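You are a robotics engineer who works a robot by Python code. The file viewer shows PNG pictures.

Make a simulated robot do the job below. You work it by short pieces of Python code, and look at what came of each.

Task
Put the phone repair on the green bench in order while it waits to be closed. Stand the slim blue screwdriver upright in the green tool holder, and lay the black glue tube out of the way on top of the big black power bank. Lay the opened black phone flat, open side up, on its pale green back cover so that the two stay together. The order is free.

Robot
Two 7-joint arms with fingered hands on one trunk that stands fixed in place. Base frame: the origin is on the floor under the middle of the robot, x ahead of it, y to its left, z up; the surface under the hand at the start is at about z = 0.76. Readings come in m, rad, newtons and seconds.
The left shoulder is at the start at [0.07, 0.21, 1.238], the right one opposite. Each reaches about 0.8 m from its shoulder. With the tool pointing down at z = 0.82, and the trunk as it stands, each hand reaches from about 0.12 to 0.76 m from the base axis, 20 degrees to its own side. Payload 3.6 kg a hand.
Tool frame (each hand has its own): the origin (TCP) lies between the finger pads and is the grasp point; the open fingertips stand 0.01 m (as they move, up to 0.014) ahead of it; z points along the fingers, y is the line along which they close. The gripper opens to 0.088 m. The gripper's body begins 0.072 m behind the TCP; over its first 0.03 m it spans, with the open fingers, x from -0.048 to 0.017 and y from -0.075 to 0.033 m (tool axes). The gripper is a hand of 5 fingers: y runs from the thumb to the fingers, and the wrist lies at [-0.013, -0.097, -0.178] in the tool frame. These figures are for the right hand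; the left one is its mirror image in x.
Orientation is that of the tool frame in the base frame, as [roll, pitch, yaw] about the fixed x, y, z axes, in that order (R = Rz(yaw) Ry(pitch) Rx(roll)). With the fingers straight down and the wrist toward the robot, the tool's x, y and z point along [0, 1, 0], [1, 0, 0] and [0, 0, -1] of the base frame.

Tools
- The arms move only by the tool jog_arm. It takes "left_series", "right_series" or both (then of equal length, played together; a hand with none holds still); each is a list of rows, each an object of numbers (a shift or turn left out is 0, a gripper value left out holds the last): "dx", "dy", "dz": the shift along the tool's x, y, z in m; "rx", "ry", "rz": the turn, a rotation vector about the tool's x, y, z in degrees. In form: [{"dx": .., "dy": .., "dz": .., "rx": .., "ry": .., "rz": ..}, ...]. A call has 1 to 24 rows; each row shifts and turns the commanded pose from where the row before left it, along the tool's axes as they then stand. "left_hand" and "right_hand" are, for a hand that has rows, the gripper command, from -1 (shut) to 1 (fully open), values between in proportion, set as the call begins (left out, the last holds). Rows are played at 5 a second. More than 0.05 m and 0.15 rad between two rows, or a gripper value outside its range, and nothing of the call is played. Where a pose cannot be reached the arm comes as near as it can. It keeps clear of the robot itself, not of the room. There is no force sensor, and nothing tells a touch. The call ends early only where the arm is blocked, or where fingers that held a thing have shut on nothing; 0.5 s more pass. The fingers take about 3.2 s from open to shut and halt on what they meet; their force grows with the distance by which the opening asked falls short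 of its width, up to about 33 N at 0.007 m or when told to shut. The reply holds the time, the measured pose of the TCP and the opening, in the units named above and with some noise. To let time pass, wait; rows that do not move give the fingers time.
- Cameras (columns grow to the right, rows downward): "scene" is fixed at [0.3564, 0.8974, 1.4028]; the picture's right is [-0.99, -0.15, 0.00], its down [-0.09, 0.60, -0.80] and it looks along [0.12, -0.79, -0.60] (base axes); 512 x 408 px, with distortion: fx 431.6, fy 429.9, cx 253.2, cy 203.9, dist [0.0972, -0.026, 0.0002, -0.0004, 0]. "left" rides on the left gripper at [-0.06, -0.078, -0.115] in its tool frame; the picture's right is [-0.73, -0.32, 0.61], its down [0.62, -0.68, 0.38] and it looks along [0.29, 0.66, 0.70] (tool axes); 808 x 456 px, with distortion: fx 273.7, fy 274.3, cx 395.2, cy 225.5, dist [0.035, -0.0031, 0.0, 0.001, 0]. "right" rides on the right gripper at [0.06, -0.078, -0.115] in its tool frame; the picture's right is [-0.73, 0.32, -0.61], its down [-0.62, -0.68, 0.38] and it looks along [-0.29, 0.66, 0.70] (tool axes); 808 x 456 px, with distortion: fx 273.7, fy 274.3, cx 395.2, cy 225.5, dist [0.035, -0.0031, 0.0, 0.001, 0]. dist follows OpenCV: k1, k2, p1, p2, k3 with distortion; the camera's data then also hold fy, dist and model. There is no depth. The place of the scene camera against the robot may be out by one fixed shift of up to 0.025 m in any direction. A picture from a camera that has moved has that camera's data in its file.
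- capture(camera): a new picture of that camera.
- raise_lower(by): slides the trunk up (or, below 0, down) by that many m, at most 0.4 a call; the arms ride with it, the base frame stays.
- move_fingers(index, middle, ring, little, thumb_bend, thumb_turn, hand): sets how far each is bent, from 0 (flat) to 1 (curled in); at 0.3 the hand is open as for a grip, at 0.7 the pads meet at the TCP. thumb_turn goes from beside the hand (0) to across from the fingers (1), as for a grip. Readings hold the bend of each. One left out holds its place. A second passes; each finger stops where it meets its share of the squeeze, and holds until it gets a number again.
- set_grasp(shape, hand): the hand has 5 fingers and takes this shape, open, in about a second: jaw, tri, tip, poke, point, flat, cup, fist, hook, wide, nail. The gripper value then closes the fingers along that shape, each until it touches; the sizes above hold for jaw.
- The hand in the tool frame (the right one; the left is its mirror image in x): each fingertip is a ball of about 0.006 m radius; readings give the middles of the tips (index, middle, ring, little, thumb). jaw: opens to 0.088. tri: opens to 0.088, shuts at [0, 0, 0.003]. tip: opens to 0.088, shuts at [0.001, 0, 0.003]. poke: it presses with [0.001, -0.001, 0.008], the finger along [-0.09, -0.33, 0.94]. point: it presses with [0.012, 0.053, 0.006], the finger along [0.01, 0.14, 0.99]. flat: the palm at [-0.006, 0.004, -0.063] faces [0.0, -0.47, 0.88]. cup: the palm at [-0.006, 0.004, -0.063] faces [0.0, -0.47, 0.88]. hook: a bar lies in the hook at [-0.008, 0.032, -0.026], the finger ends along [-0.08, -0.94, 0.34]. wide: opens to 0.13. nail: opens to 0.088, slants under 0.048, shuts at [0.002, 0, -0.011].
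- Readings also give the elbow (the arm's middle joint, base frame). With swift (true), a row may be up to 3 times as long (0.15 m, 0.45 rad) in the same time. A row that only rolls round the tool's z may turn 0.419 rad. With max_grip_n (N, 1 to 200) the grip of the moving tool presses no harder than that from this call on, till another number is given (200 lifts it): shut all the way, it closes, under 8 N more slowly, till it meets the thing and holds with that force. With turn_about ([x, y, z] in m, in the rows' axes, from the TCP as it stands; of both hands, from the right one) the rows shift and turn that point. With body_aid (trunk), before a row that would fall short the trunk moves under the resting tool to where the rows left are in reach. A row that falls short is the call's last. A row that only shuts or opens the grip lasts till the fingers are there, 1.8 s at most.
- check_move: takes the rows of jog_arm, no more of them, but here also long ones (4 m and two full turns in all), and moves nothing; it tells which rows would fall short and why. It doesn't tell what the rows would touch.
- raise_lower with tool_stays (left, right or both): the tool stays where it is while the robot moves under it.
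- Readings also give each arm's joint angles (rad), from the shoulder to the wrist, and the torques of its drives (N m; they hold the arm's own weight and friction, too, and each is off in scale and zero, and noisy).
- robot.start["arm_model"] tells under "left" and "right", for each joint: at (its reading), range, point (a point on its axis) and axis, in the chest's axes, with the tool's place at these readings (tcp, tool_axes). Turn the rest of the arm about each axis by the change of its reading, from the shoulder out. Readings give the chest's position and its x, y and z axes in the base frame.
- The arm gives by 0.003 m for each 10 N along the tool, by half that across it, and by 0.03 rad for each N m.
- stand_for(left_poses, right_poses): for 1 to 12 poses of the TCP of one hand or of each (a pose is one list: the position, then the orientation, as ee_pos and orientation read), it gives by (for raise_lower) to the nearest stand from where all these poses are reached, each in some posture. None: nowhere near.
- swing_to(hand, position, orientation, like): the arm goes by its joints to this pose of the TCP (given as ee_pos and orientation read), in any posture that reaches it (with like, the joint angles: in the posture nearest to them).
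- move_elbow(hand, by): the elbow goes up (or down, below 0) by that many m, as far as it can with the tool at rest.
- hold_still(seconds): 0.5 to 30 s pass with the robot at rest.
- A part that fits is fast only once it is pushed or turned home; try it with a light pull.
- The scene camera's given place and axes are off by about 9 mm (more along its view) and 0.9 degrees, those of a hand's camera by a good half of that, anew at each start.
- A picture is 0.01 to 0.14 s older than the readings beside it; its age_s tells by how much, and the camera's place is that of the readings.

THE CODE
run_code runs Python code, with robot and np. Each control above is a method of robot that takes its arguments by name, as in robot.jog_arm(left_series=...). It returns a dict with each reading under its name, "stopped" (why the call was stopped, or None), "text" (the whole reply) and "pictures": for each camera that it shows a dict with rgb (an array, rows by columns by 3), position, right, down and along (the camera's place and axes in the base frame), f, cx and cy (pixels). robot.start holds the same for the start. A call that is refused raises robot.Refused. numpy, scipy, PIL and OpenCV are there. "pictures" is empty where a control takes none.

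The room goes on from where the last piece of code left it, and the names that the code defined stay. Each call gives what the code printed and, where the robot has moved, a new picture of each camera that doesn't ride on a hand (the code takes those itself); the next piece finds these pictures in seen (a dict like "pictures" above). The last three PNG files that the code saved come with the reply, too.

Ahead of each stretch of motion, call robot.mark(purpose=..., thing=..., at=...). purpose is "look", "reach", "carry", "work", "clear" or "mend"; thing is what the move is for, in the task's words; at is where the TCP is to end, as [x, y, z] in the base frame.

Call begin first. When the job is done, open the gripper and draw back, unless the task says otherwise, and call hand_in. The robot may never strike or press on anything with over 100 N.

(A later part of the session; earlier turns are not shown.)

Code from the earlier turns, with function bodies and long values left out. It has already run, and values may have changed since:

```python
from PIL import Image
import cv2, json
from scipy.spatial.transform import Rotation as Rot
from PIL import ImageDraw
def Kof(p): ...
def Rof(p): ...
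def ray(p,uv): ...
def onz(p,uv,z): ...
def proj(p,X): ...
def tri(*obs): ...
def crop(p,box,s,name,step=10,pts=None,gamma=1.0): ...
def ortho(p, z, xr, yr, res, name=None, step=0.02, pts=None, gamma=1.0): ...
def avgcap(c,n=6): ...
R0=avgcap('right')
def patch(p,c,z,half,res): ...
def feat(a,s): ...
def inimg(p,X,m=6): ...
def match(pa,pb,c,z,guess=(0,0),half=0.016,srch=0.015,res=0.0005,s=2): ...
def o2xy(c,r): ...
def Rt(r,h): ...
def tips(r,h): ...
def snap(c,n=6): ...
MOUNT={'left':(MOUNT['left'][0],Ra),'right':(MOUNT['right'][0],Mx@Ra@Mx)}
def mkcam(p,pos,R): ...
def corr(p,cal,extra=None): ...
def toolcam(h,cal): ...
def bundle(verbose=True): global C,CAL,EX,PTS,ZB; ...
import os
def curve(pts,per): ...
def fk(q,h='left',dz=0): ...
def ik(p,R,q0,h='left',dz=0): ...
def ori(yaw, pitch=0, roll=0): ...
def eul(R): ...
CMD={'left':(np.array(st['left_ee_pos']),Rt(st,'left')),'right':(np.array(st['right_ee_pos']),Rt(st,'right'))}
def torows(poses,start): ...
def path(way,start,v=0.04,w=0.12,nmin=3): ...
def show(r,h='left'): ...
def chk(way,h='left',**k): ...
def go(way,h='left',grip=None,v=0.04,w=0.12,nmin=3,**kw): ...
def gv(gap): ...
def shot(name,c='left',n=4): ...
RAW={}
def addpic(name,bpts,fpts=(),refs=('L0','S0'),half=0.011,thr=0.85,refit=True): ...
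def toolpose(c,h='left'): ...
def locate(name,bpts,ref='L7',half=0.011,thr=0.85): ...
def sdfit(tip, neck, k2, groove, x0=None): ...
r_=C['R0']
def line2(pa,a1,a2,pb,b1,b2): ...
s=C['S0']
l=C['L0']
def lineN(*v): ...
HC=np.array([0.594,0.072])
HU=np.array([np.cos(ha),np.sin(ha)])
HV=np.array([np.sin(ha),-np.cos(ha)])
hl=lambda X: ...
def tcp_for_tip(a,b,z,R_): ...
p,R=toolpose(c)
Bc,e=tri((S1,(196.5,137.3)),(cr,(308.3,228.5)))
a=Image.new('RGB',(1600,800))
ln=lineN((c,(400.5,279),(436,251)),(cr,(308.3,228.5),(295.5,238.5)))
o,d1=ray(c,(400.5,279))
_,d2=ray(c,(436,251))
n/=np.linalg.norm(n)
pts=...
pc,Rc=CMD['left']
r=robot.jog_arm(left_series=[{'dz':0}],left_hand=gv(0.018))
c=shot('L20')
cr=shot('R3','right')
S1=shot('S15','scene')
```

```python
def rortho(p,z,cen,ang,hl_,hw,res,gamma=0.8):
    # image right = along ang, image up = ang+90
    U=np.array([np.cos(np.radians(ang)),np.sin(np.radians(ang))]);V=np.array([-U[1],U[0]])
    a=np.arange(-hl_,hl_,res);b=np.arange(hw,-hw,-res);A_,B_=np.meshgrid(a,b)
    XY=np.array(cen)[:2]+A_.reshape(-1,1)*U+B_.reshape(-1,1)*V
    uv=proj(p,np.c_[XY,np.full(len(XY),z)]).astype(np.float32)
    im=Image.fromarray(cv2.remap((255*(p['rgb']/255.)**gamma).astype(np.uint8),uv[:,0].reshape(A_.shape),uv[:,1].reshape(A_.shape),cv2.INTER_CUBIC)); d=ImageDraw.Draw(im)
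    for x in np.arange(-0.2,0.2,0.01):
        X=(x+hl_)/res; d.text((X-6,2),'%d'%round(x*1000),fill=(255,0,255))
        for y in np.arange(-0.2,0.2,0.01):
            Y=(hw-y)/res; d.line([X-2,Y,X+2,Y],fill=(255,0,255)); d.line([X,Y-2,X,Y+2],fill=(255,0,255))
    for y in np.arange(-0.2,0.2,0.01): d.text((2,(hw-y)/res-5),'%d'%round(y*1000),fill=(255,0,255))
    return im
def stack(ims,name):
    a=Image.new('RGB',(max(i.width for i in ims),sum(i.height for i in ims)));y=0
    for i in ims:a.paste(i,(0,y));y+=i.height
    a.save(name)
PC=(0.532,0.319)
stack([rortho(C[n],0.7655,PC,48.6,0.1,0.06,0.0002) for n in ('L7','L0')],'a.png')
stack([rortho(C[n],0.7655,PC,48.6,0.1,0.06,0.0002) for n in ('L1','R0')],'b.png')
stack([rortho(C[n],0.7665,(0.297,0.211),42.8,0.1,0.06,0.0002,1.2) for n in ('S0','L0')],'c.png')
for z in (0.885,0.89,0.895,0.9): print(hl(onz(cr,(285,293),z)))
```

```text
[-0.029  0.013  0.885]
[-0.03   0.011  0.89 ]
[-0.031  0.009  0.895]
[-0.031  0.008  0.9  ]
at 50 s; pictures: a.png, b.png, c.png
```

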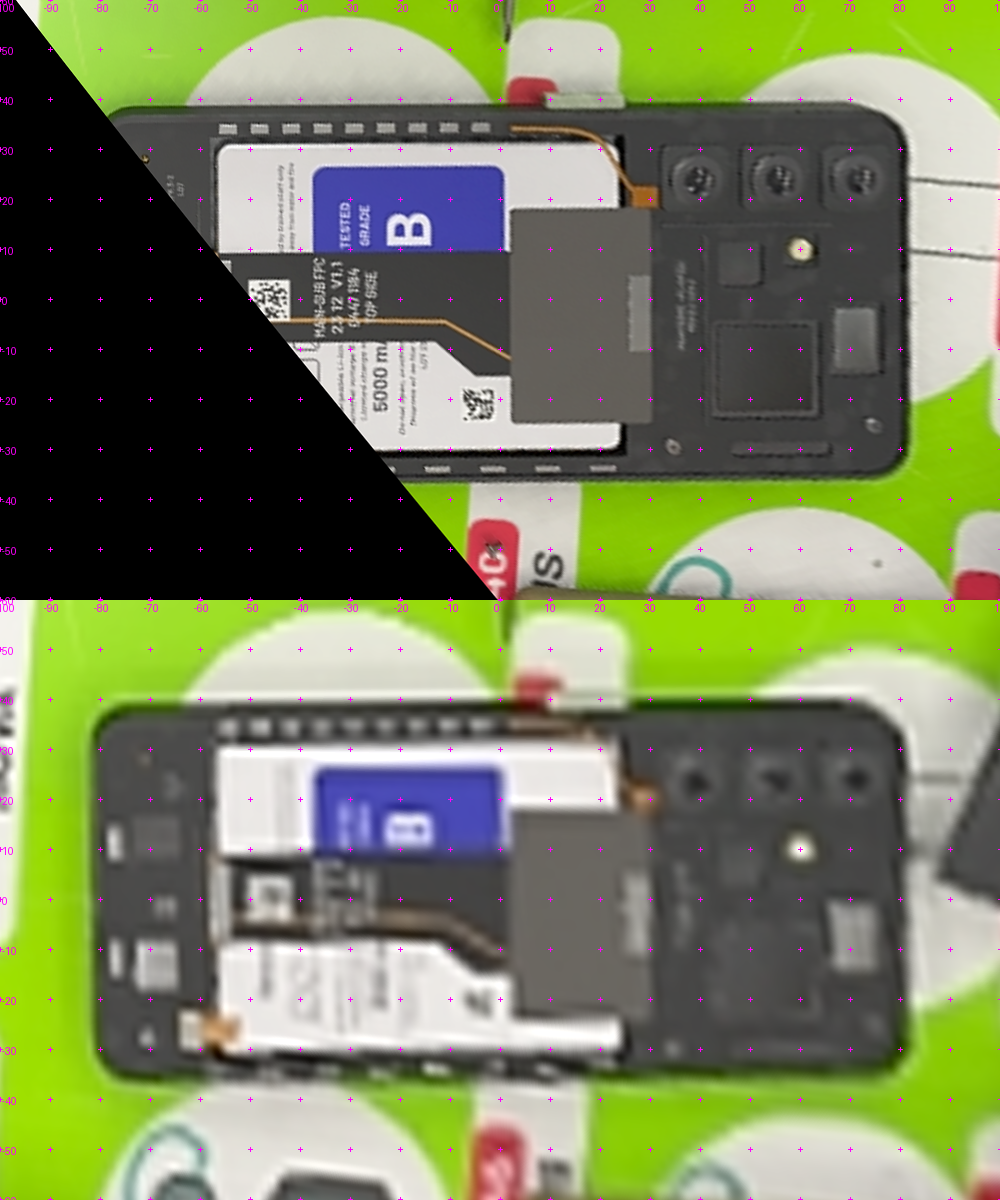

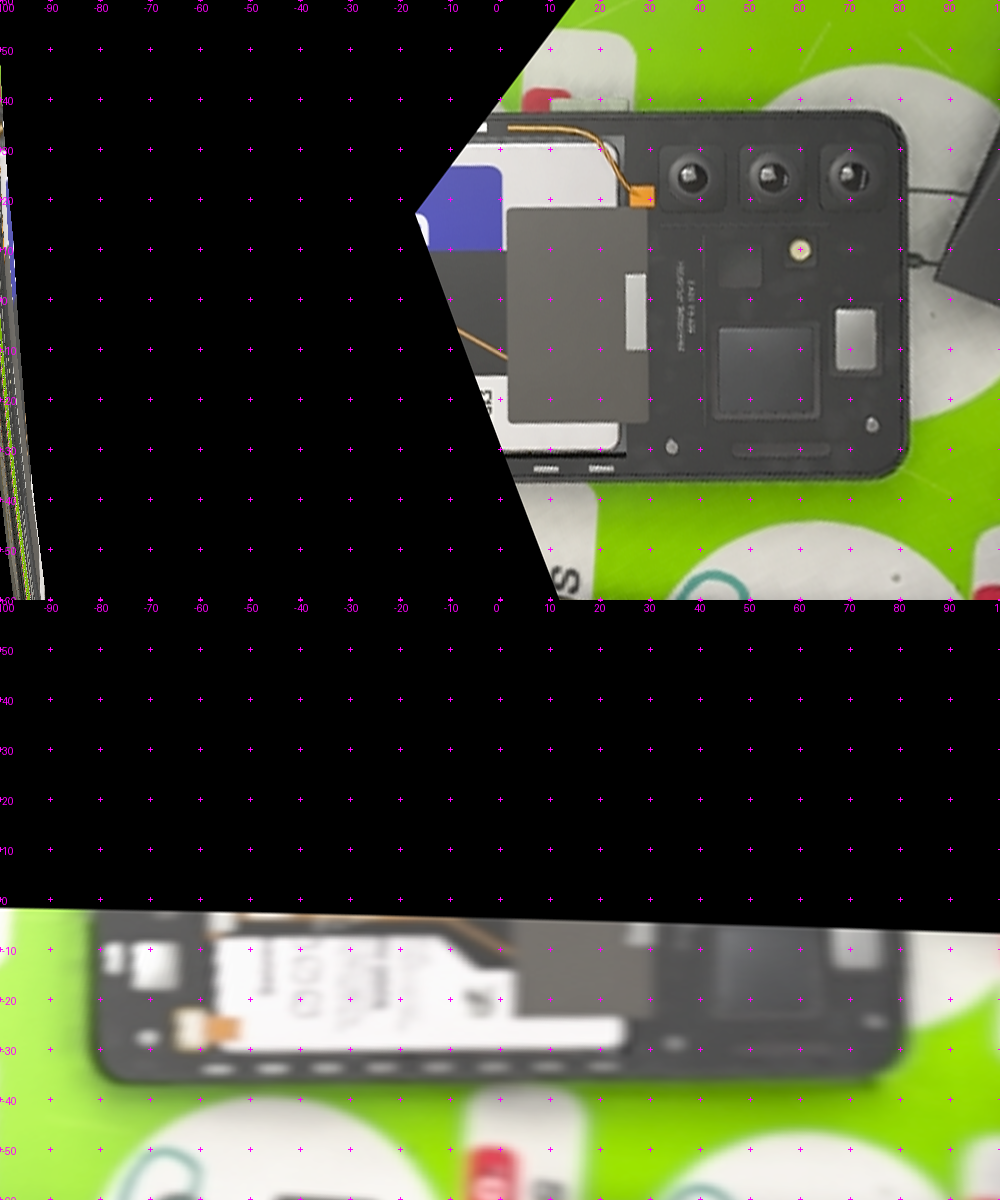

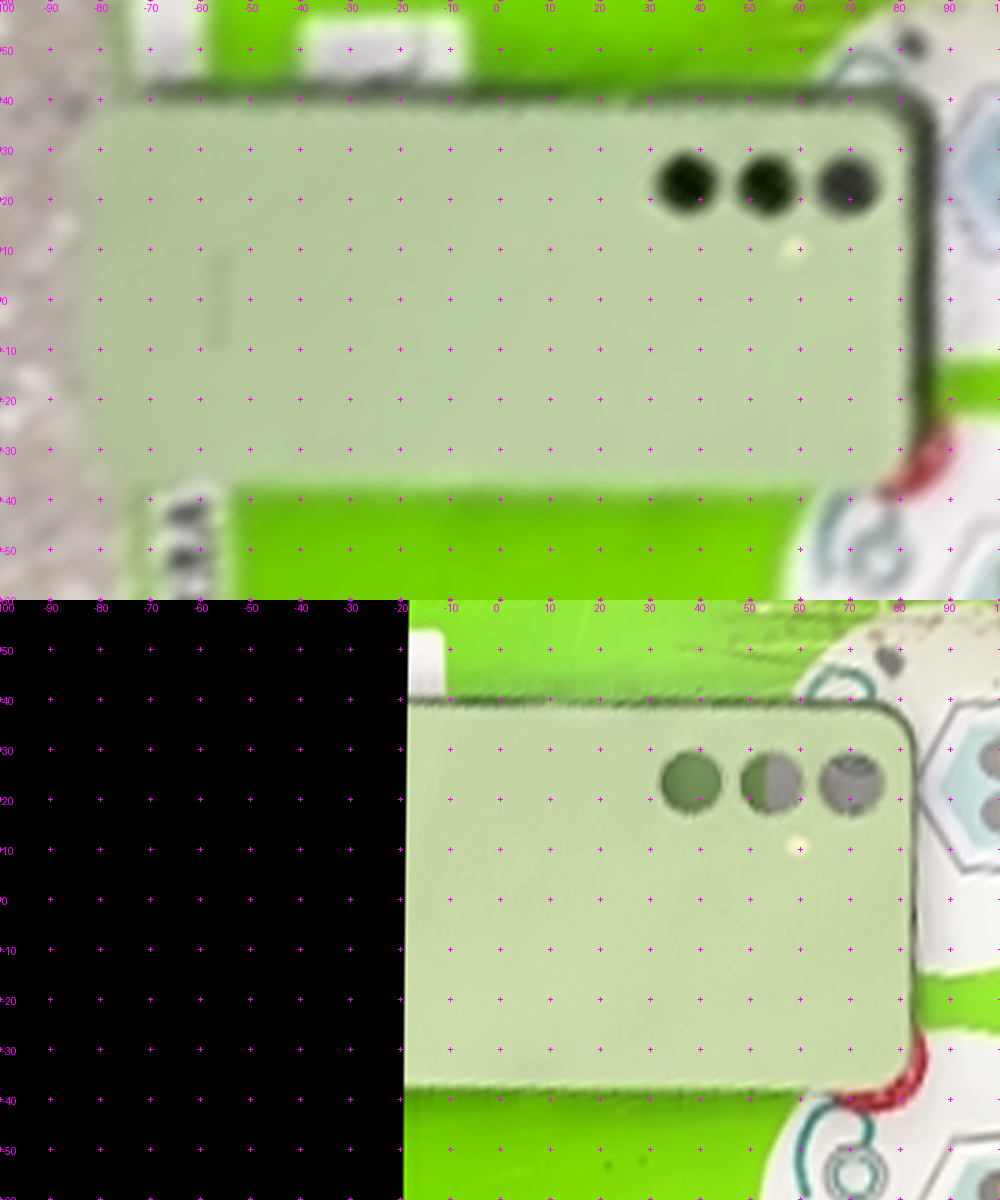

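```python
crop(RAW['L7'],(740,30,808,110),14,'a.png',gamma=0.8)
print(onz(C['L7'],(784.5,65.5),ZB+0.001))
PA=48.8; PU=np.array([np.cos(np.radians(PA)),np.sin(np.radians(PA)),0]); PV=np.array([PU[1],-PU[0],0])
PC=np.array([0.5317,0.3197,0.7655])
pc,Rc=CMD['left']
hov=PC-0.0015*PU+[0.001,0,0]; hov[2]=0.82
way=[(pc+[-0.002,0.002,0.028],Rc),((0.595,0.115,0.975),ori(-118,0,78)),((0.545,0.22,0.945),ori(-82,0,42)),((0.532,0.30,0.865),ori(-52,0,11)),(hov,ori(PA-90))]
o,rows=path(way,CMD['left'],v=0.03,w=0.12)
for p_,R_ in o: print(p_.round(3),'index',(p_+R_@[-0.01,0.055,0.005]).round(3),'thumb',(p_+R_@[0,-0.055,0.005]).round(3),'cam',(p_+R_@MOUNT['left'][0]).round(3))
print(len(rows),robot.check_move(left_series=rows)['text'])
```

```text
[0.573  0.2838 0.7604]
[0.621 0.073 0.93 ] index [0.589 0.028 0.922] thumb [0.66  0.112 0.928] cam [0.581 0.206 0.871]
[0.62  0.075 0.947] index [0.588 0.03  0.939] thumb [0.659 0.114 0.945] cam [0.579 0.208 0.888]
[0.612 0.086 0.963] index [0.582 0.04  0.954] thumb [0.649 0.127 0.961] cam [0.563 0.219 0.91 ]
[0.6   0.106 0.973] index [0.575 0.057 0.963] thumb [0.632 0.151 0.972] cam [0.534 0.236 0.933]
[0.591 0.122 0.975] index [0.569 0.071 0.964] thumb [0.62  0.169 0.974] cam [0.512 0.247 0.944]
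[0.583 0.136 0.974] index [0.565 0.084 0.962] thumb [0.608 0.185 0.972] cam [0.493 0.255 0.953]
[0.576 0.15  0.971] index [0.561 0.097 0.96 ] thumb [0.596 0.201 0.97 ] cam [0.474 0.262 0.961]
[0.569 0.163 0.968] index [0.557 0.109 0.956] thumb [0.584 0.216 0.966] cam [0.458 0.266 0.969]
[0.562 0.176 0.964] index [0.554 0.122 0.952] thumb [0.573 0.23  0.962] cam [0.443 0.269 0.976]
[0.556 0.189 0.959] index [0.551 0.134 0.947] thumb [0.562 0.244 0.957] cam [0.431 0.272 0.982]
[0.551 0.201 0.954] index [0.55  0.146 0.942] thumb [0.553 0.256 0.951] cam [0.422 0.275 0.986]
[0.547 0.214 0.948] index [0.549 0.159 0.937] thumb [0.544 0.269 0.945] cam [0.416 0.278 0.989]
[0.544 0.226 0.942] index [0.549 0.171 0.932] thumb [0.537 0.281 0.938] cam [0.412 0.283 0.991]
[0.541 0.239 0.934] index [0.549 0.184 0.925] thumb [0.53  0.293 0.928] cam [0.409 0.287 0.99 ]
[0.538 0.252 0.923] index [0.55  0.197 0.916] thumb [0.523 0.305 0.917] cam [0.408 0.292 0.989]
[0.536 0.264 0.911] index [0.552 0.211 0.904] thumb [0.516 0.316 0.905] cam [0.408 0.297 0.985]
[0.534 0.276 0.898] index [0.553 0.224 0.891] thumb [0.51  0.326 0.892] cam [0.41  0.302 0.981]
[0.533 0.287 0.884] index [0.556 0.236 0.877] thumb [0.505 0.334 0.878] cam [0.414 0.306 0.975]
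[0.532 0.297 0.869] index [0.558 0.248 0.862] thumb [0.5   0.342 0.864] cam [0.419 0.311 0.969]
[0.532 0.306 0.853] index [0.561 0.259 0.847] thumb [0.496 0.348 0.849] cam [0.424 0.315 0.959]
[0.532 0.313 0.837] index [0.564 0.267 0.831] thumb [0.493 0.352 0.832] cam [0.429 0.32  0.948]
[0.532 0.317 0.826] index [0.566 0.272 0.821] thumb [0.491 0.354 0.821] cam [0.432 0.323 0.939]
[0.532 0.319 0.82 ] index [0.567 0.275 0.815] thumb [0.49  0.355 0.815] cam [0.434 0.325 0.935]
23 every row is in reach
left fingertips at the last pose, as now bent (base frame): [[0.536, 0.303, 0.817], [0.546, 0.314, 0.817], [0.539, 0.338, 0.868], [0.545, 0.346, 0.874], [0.518, 0.329, 0.818]]
at 50 s; pictures: scene, a.png
```

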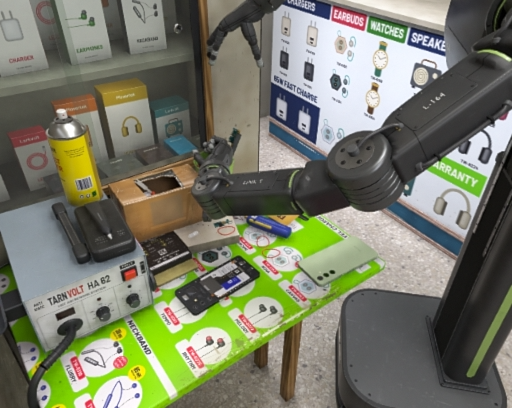

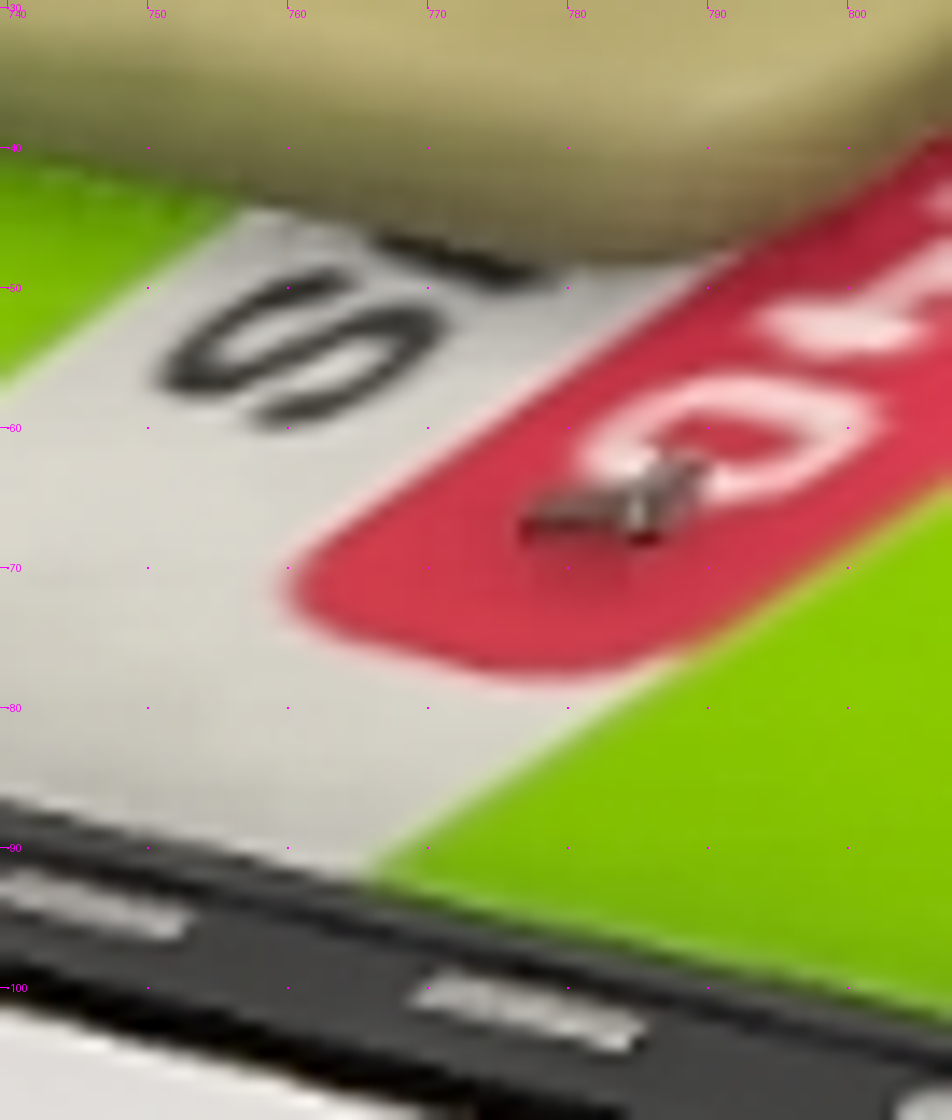

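```python
robot.mark(purpose='clear',thing='slim blue screwdriver',at=[0.552,0.2,0.955])
way=[(pc+[-0.001,0.003,0.028],Rc),((0.595,0.115,0.975),ori(-118,0,78)),((0.552,0.2,0.955),ori(-89,0,49))]
r=go(way,v=0.03,w=0.12,grip=gv(0.03))
c=shot('L21'); Image.fromarray((255*(c['rgb']/255.)**0.8).astype(np.uint8)).resize((1616,912),Image.LANCZOS).save('l.png')
cr=shot('R4','right',10); crop(cr,(225,220,325,330),10,'b.png',gamma=0.55)
S1=shot('S16','scene',10); crop(S1,(185,120,255,190),14,'c.png',gamma=0.7)
```

```text
t 52.9 stopped None pos [0.5511, 0.2011, 0.9574] err [-0.0009  0.0011  0.0024] roterr [-0.003 -0.002 -0.003] gap 0.0271 chest [0.0026, 0.0012, 1.2375]
 bend [0.56, 0.56, 0.96, 0.96, 0.58, 1.0] tips [[-0.0089, 0.0211, 0.0041], [0.0071, 0.0209, 0.0034], [0.0209, -0.0057, -0.047], [0.0312, -0.0073, -0.0514], [-0.0002, -0.0213, 0.0028]]
 q [1.676, 1.061, -2.22, 1.92, -0.052, -0.099, 0.435] tq [11.48, -0.75, 4.85, 0.62, -0.05, 0.03, 0.01] elbow [0.2431, 0.4639, 1.2358]
at 53 s; pictures: scene, l.png, b.png, c.png
```

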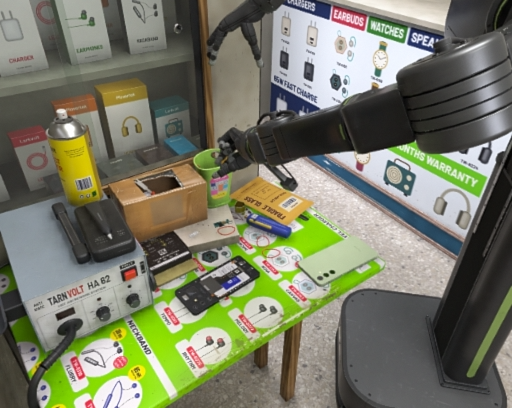

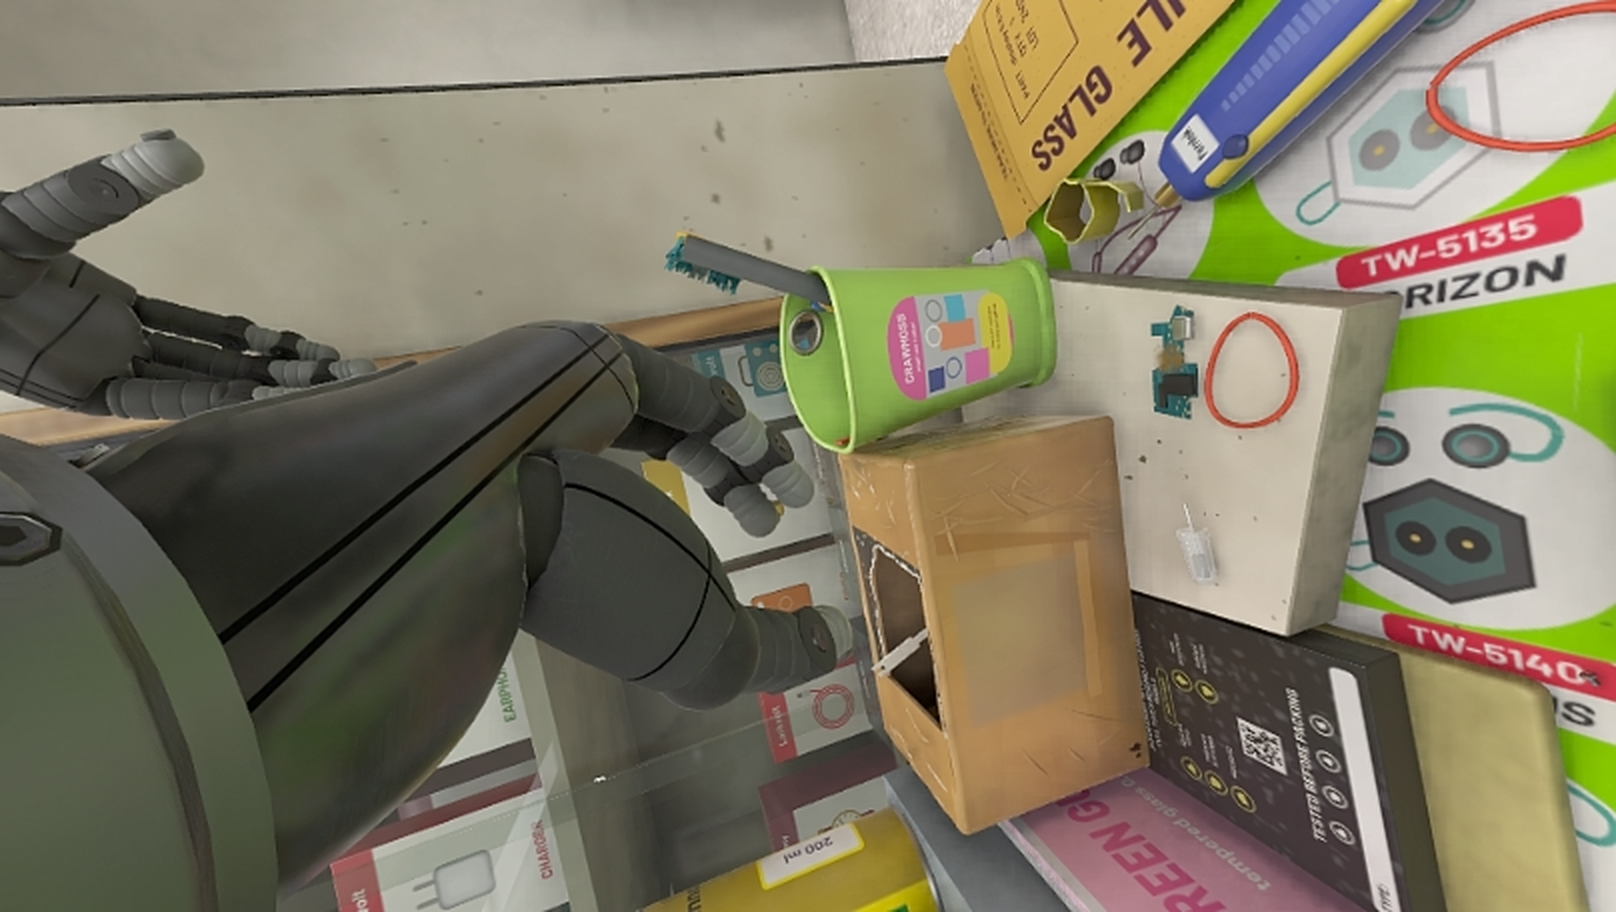

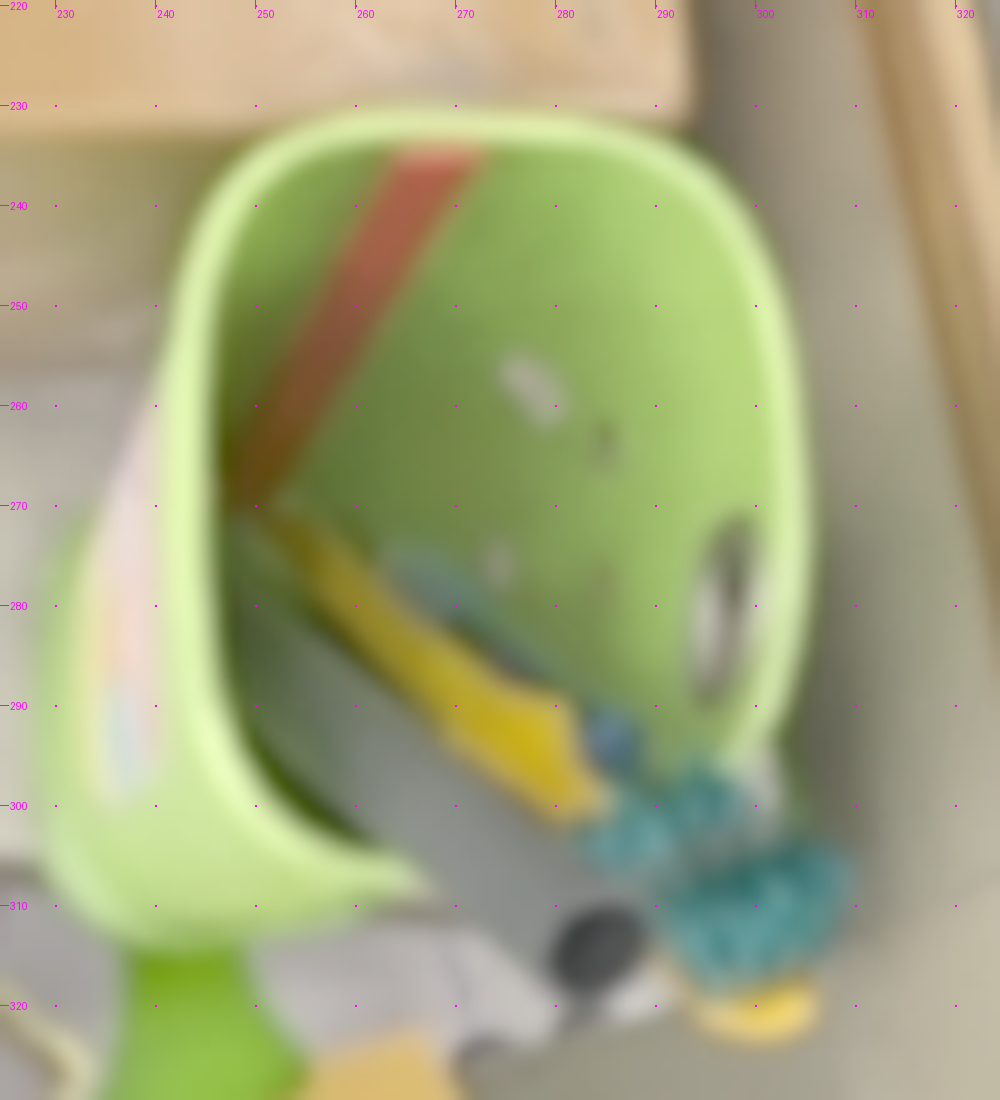

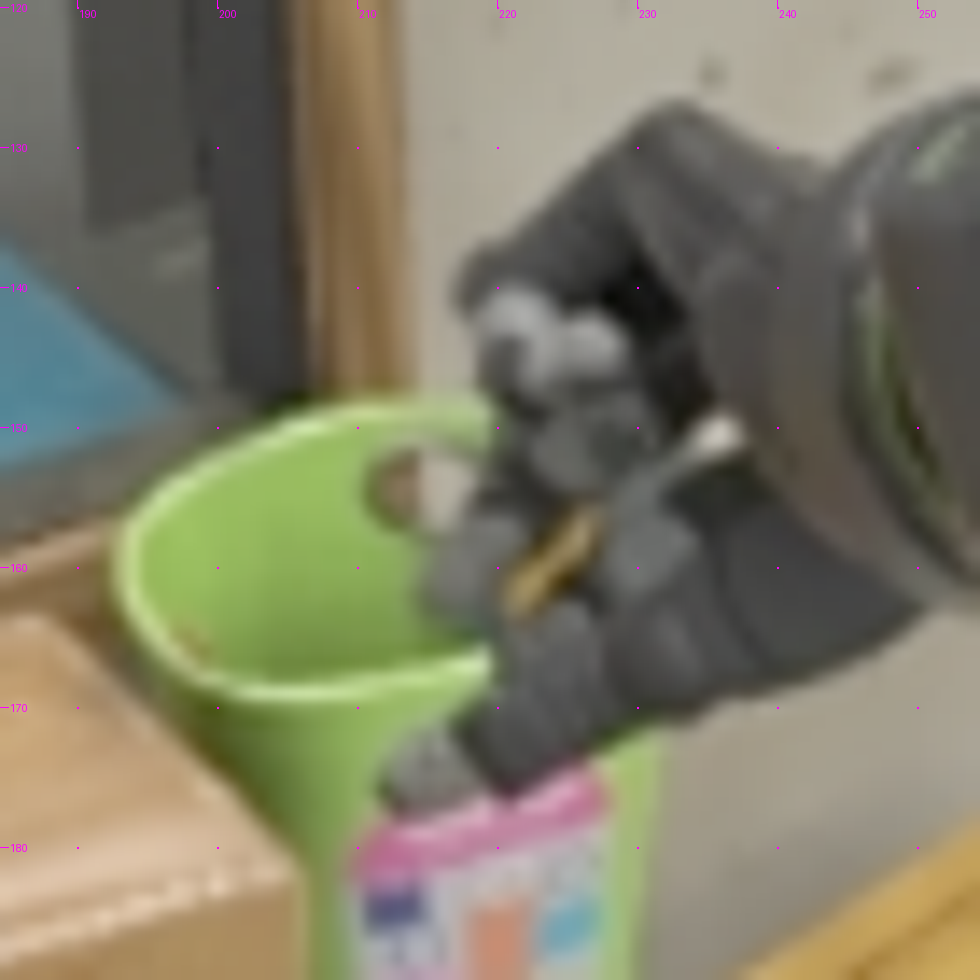

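```python
crop(c,(380,125,440,185),16,'a.png',gamma=0.7,step=5,pts=proj(c,[onz(r_,(285.3,293.7),z) for z in (0.88,0.89,0.9)]))
d_=RAW['R4']['rgb'].astype(float); e_=R0['rgb'].astype(float)
sl=(slice(225,325),slice(225,320))
g1=cv2.cvtColor(d_[sl].astype(np.float32),cv2.COLOR_RGB2GRAY);g0=cv2.cvtColor(e_[sl].astype(np.float32),cv2.COLOR_RGB2GRAY)
W=np.eye(2,3,dtype=np.float32); _,W=cv2.findTransformECC(g0,g1,W,cv2.MOTION_TRANSLATION); print(W)
d2=cv2.warpAffine(d_.astype(np.float32),W,(808,456),flags=cv2.INTER_CUBIC|cv2.WARP_INVERSE_MAP)
k=e_[sl].mean((0,1))/d2[sl].mean((0,1)); df=np.clip(128+4*(d2*k-e_),0,255).astype(np.uint8)
pts=[]
for z in (0.886,0.891,0.896):
    Cp=onz(r_,(285.3,293.7),z); 
    for b in (0.012,):
        h=hl(Cp); dz=z-0.787; da=np.sqrt(0.117**2-dz**2-(h[1]-b)**2); Tp=np.r_[HC+(h[0]+da)*HU+b*HV,0.787]; print(h,hl(Tp),np.degrees(np.arccos(dz/0.117)))
        pts+=list(proj(r_,[Tp,Tp+(Cp-Tp)*0.051/0.117]))
crop(df,(240,245,300,305),16,'b.png',step=5,pts=pts)
```

```text
[[ 1.      0.     -0.1883]
 [ 0.      1.      0.1682]]
[-0.03   0.012  0.886] [0.032 0.012 0.787] 32.20422750397206
[-0.031  0.011  0.891] [0.023 0.012 0.787] 27.26604445073284
[-0.032  0.009  0.896] [0.01  0.012 0.787] 21.31061210160643
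at 53 s; pictures: a.png, b.png
```

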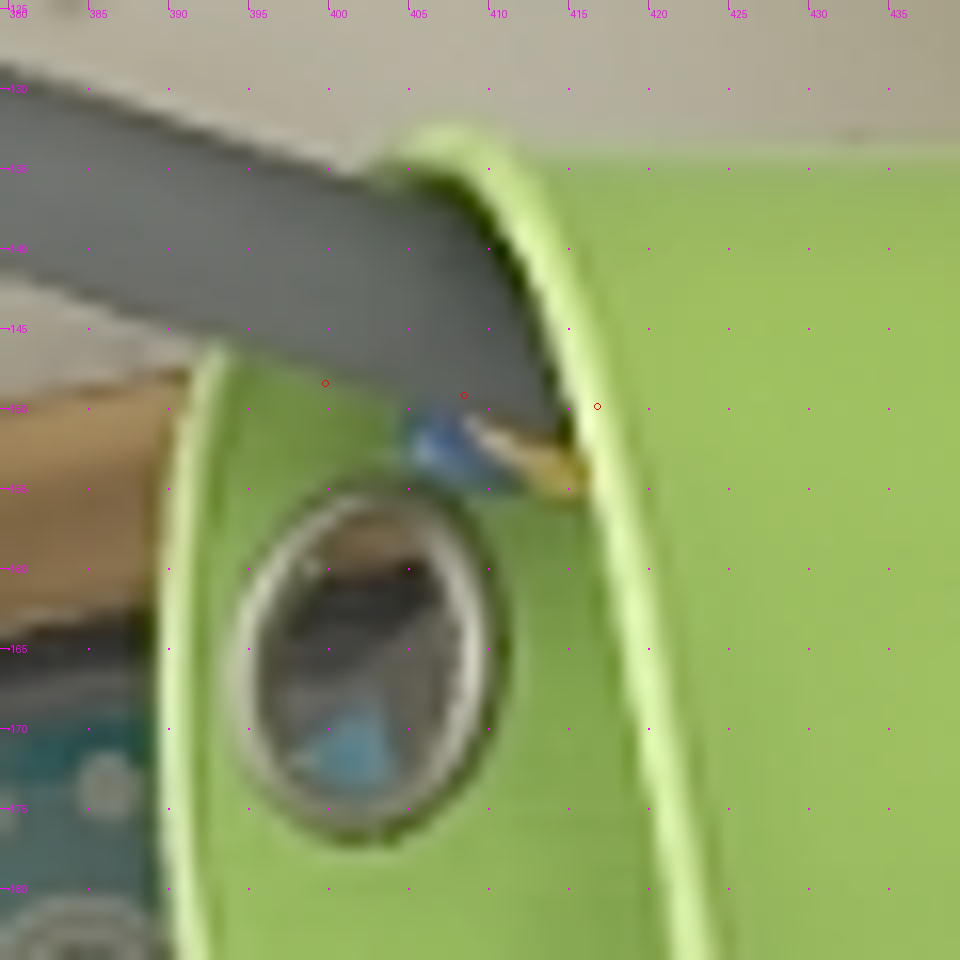

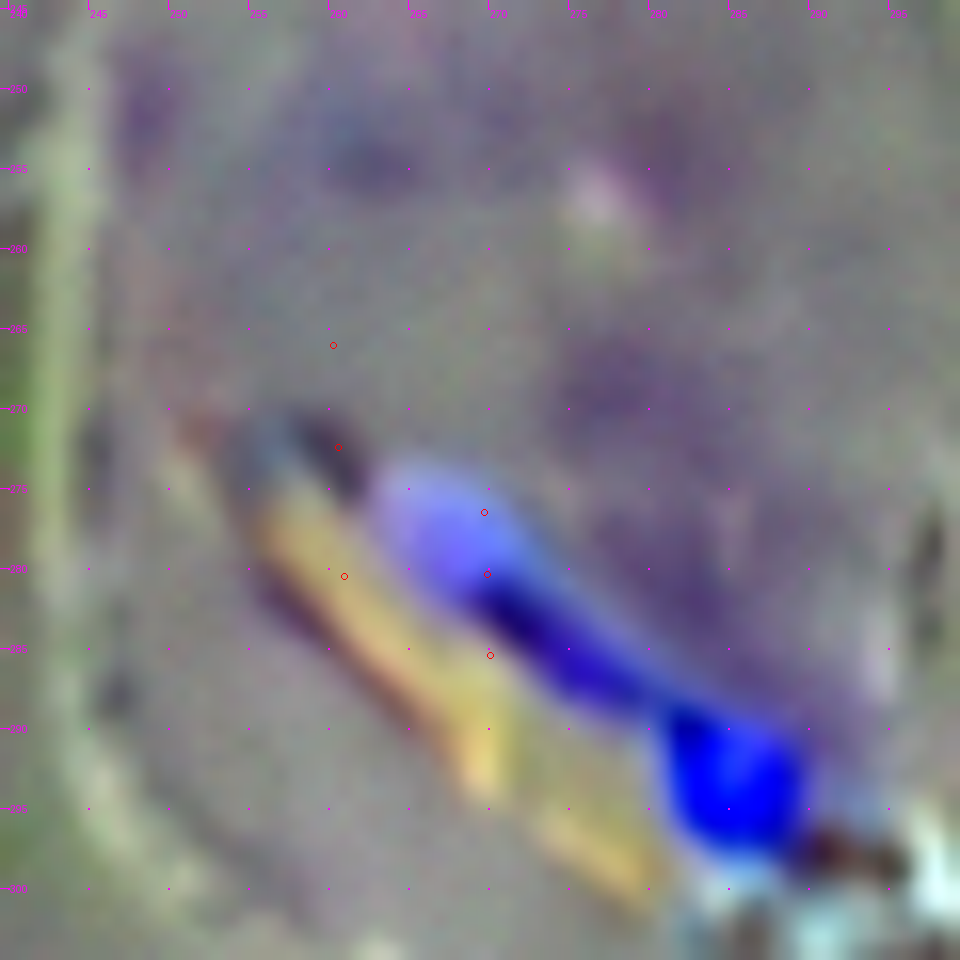

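```python
print('check hole',hl(tri((c,(402.5,166)),(r_,(297.3,280)))[0]),tri((c,(402.5,166)),(r_,(297.3,280)))[1],hl(np.array([0.5966,0.0421,0.8941])))
Cp,e=tri((c,(407,151.8)),(r_,(285.5,293.5))); print('cap',hl(Cp),e)
def along(uv,dist):
    o,d=ray(r_,uv); w=o-Cp; b=w@d; t=-b+np.sqrt(b*b-(w@w-dist**2)); X=o+t*d; dd=(X-Cp)/dist
    print(uv,'lean',np.degrees(np.arccos(-dd[2])).round(1),'tip',hl(Cp+dd*0.1175))
along((266.5,277.5),0.0665);along((266.3,278.5),0.0665);along((267.3,279),0.0665);along((260,273),0.0895);along((261,274),0.0895)
```

```text
check hole [-0.016  0.025  0.895] [0.0005, 0.0005] [-0.017  0.025  0.894]
cap [-0.03   0.011  0.892] [0.0012, 0.0012]
(266.5, 277.5) lean 29.8 tip [0.028 0.004 0.79 ]
(266.3, 278.5) lean 28.7 tip [0.026 0.003 0.789]
(267.3, 279) lean 27.9 tip [0.025 0.006 0.788]
(260, 273) lean 30.2 tip [0.029 0.002 0.79 ]
(261, 274) lean 29.1 tip [0.027 0.004 0.789]
at 53 s; pictures: none, as the robot has not moved
```

```python
hov=PC-0.001*PU+[0.001,-0.0008,0]; hov[2]=0.805
robot.mark(purpose='reach',thing='opened black phone',at=[0.531,0.319,0.768])
way=[((0.533,0.295,0.865),ori(-54,0,13)),(hov,ori(PA-90))]
o,rows=path(way,CMD['left'],v=0.025,w=0.11); t=robot.check_move(left_series=rows); print(len(rows),t['text'])
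if t['text'].startswith('every'):
    r=go(way,v=0.025,w=0.11,grip=1)
    c=shot('L22'); Image.fromarray((255*(c['rgb']/255.)**0.8).astype(np.uint8)).resize((1616,912),Image.LANCZOS).save('l.png')
    S1=shot('S17','scene',8); crop(S1,(185,120,255,190),14,'c.png',gamma=0.7)
    crop(S1,(150,210,290,330),9,'b.png',gamma=0.7,pts=proj(S1,tips(r,'left')))
```

```text
12 every row is in reach
left fingertips at the last pose, as now bent (base frame): [[0.541, 0.298, 0.802], [0.551, 0.31, 0.802], [0.54, 0.338, 0.853], [0.545, 0.346, 0.858], [0.515, 0.332, 0.803]]
t 55.7 stopped None pos [0.5302, 0.318, 0.8074] err [-0.0018 -0.0001  0.0024] roterr [-0.003  0.004  0.001] gap 0.0785 chest [0.0046, 0.0016, 1.2371]
 bend [0.32, 0.3, 0.96, 0.96, 0.36, 0.98] tips [[-0.0076, 0.0495, 0.0023], [0.0073, 0.0505, 0.0024], [0.0209, -0.0057, -0.047], [0.0312, -0.0073, -0.0514], [-0.0013, -0.0499, 0.0008]]
 q [1.283, 1.004, -2.002, 1.374, 2.154, -0.314, -0.838] tq [11.58, 2.46, 4.28, -0.01, 0.03, 0.36, 0.05] elbow [0.2463, 0.4522, 1.172]
at 63 s; pictures: scene, l.png, c.png, b.png
```

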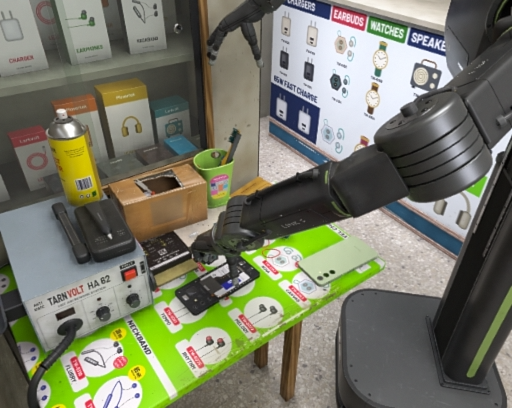

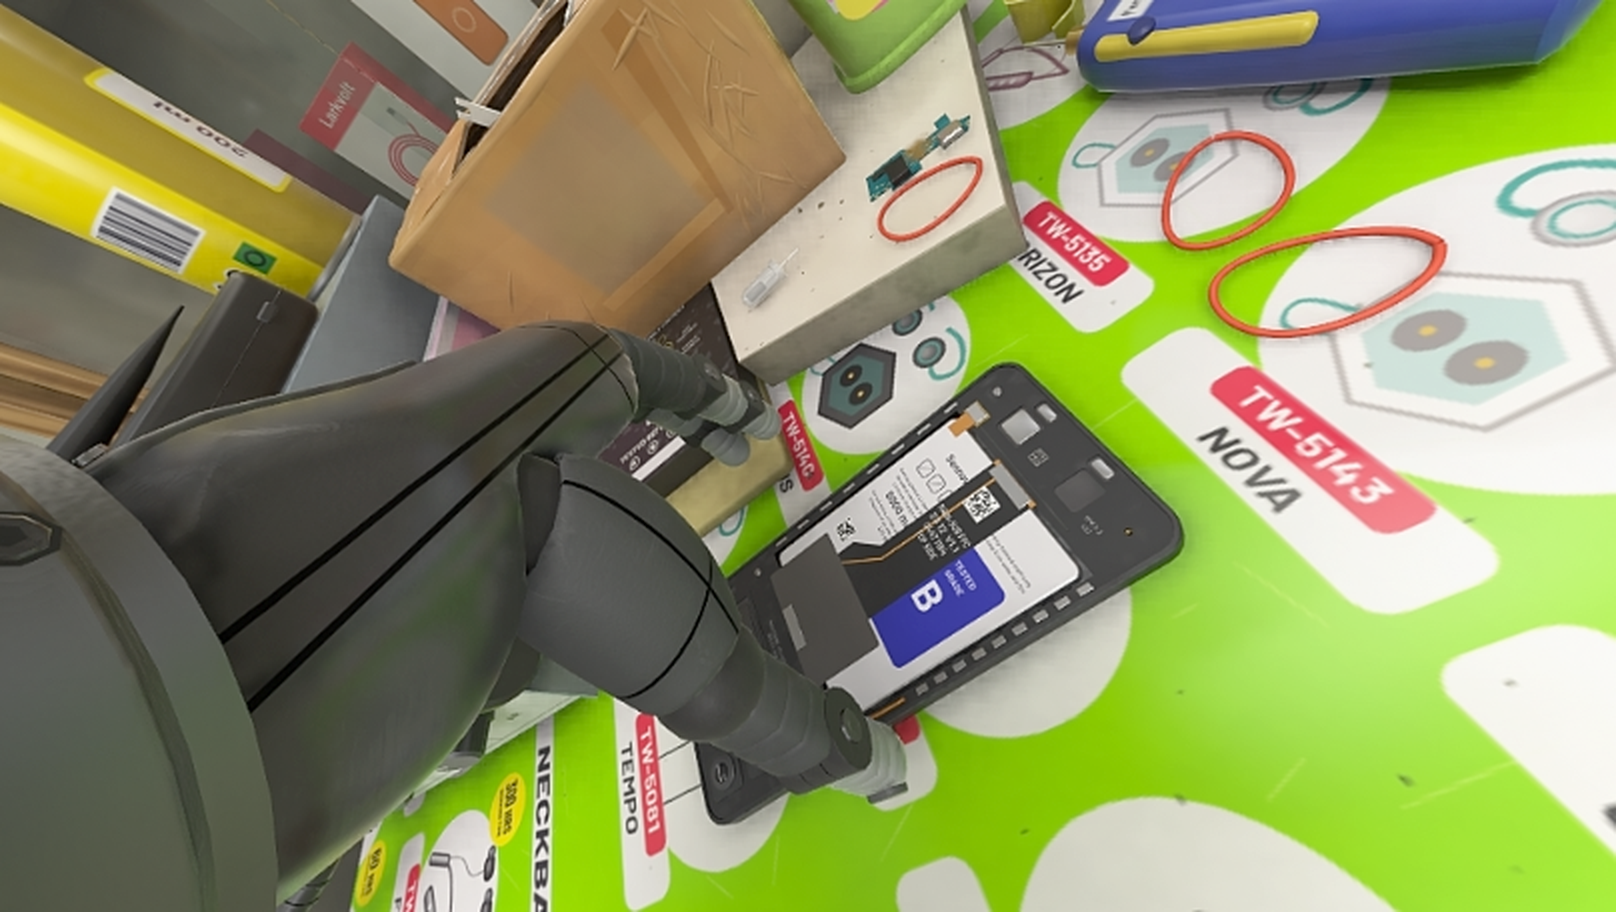

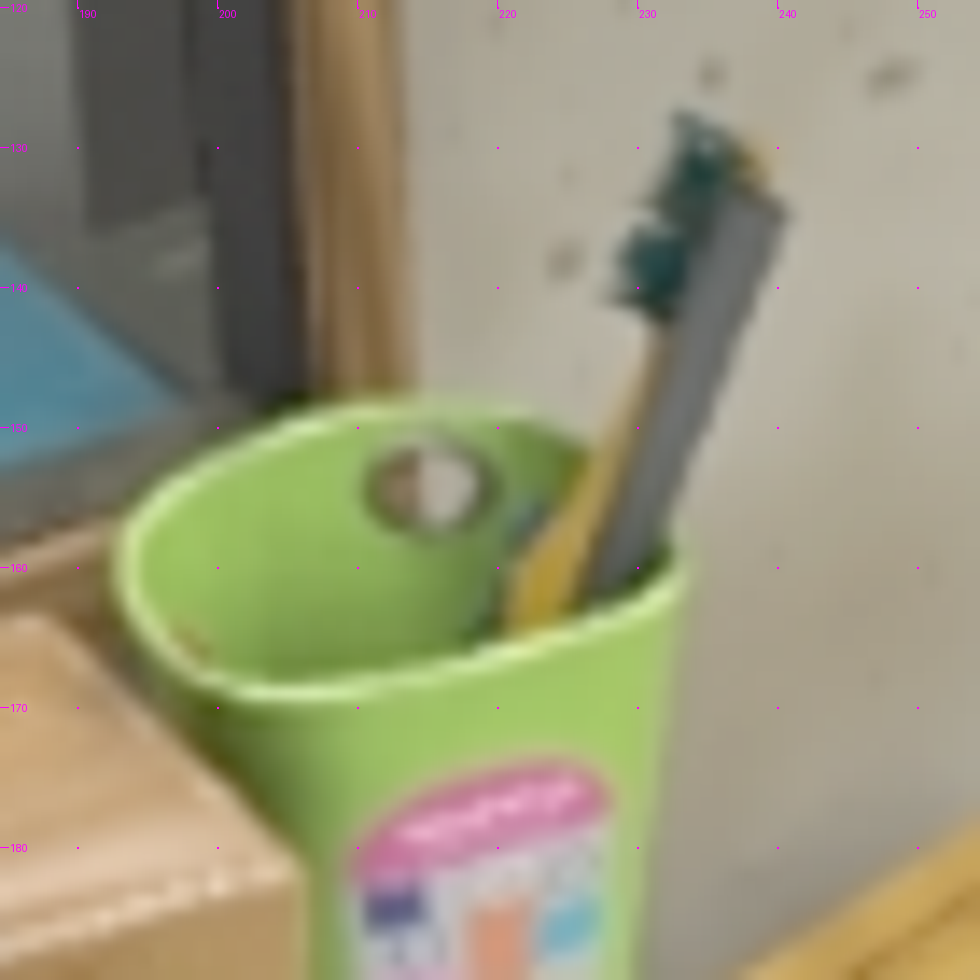

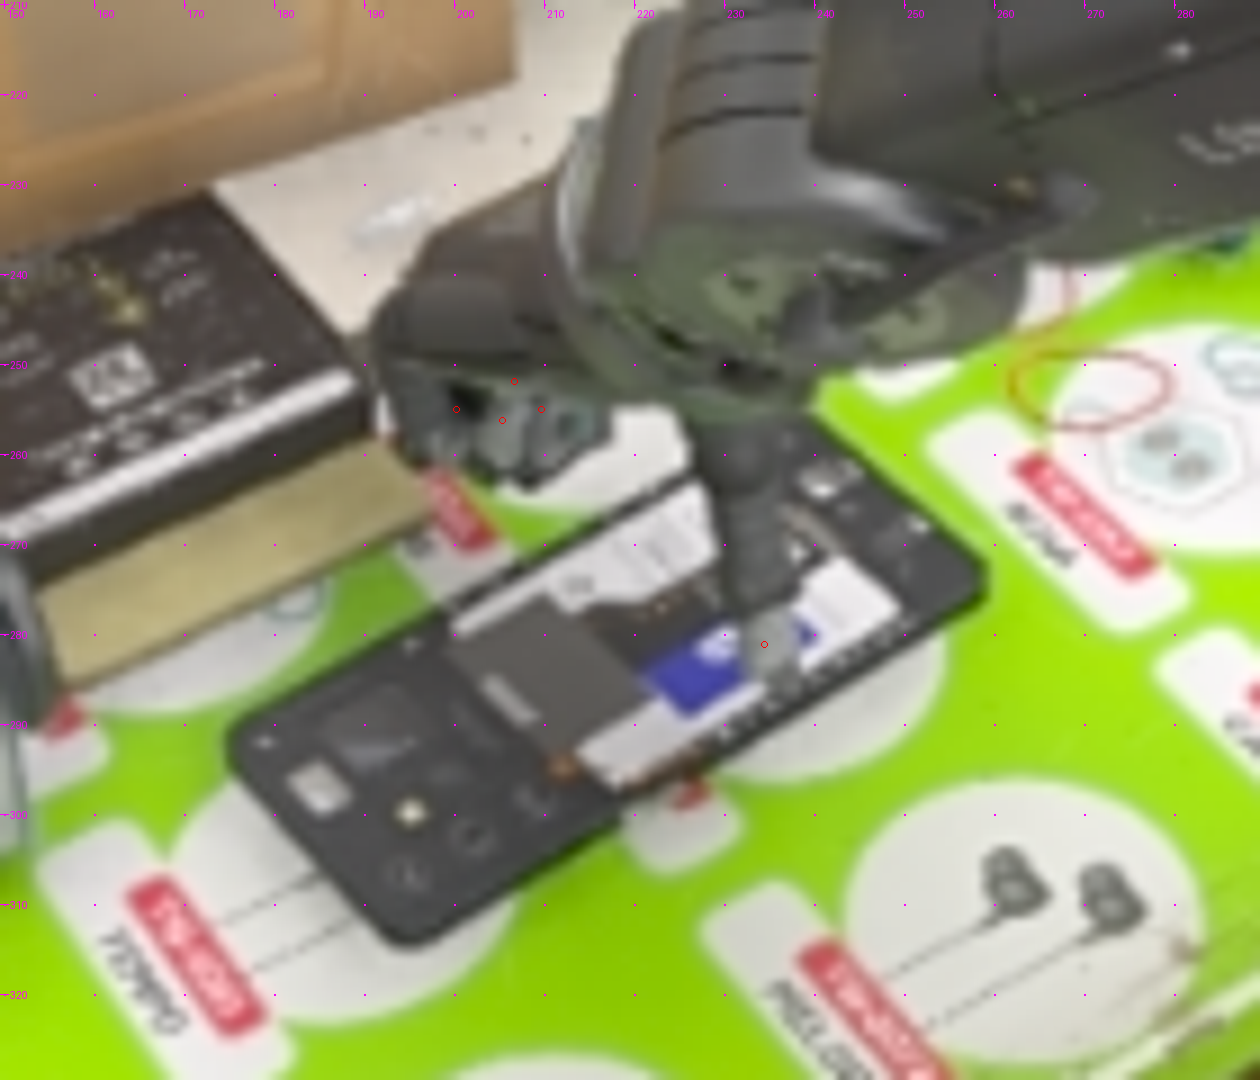

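```python
c2=shot('L23',n=2); S2=shot('S18','scene',2); cr2=shot('R5','right',2)
BP2=[(0.435,0.25),(0.418,0.23),(0.5,0.19),(0.475,0.16),(0.567,0.245),(0.534,0.228),(0.61,0.41),(0.59,0.42),(0.463,0.232),(0.423,0.285),(0.645,0.452)]
c=locate('L23',BP2,ref='L0'); p,R=toolpose(c); print(p,R.T@(PC-p),Rot.from_matrix(CMD['left'][1].T@R).as_rotvec(degrees=True))
stack([rortho(c,0.7655,PC,PA,0.1,0.07,0.0002)],'a.png')
crop(c,(370,170,610,420),5,'b.png',gamma=0.7)
crop(cr2,(225,220,325,330),8,'c.png',gamma=0.55)
print(hl(tri((S1,(222.3,156.5)),(r_,(285.5,293.5)))[0]))
```

```text
locate 9 [-0.0009  0.0001  0.0001  0.0005 -0.0003  0.0007] 1.27
[0.5288 0.3186 0.8062] [0.0028 0.0016 0.0407] [ 0.1838 -0.0138 -0.0064]
[-0.03   0.012  0.889]
at 68 s; pictures: a.png, b.png, c.png
```

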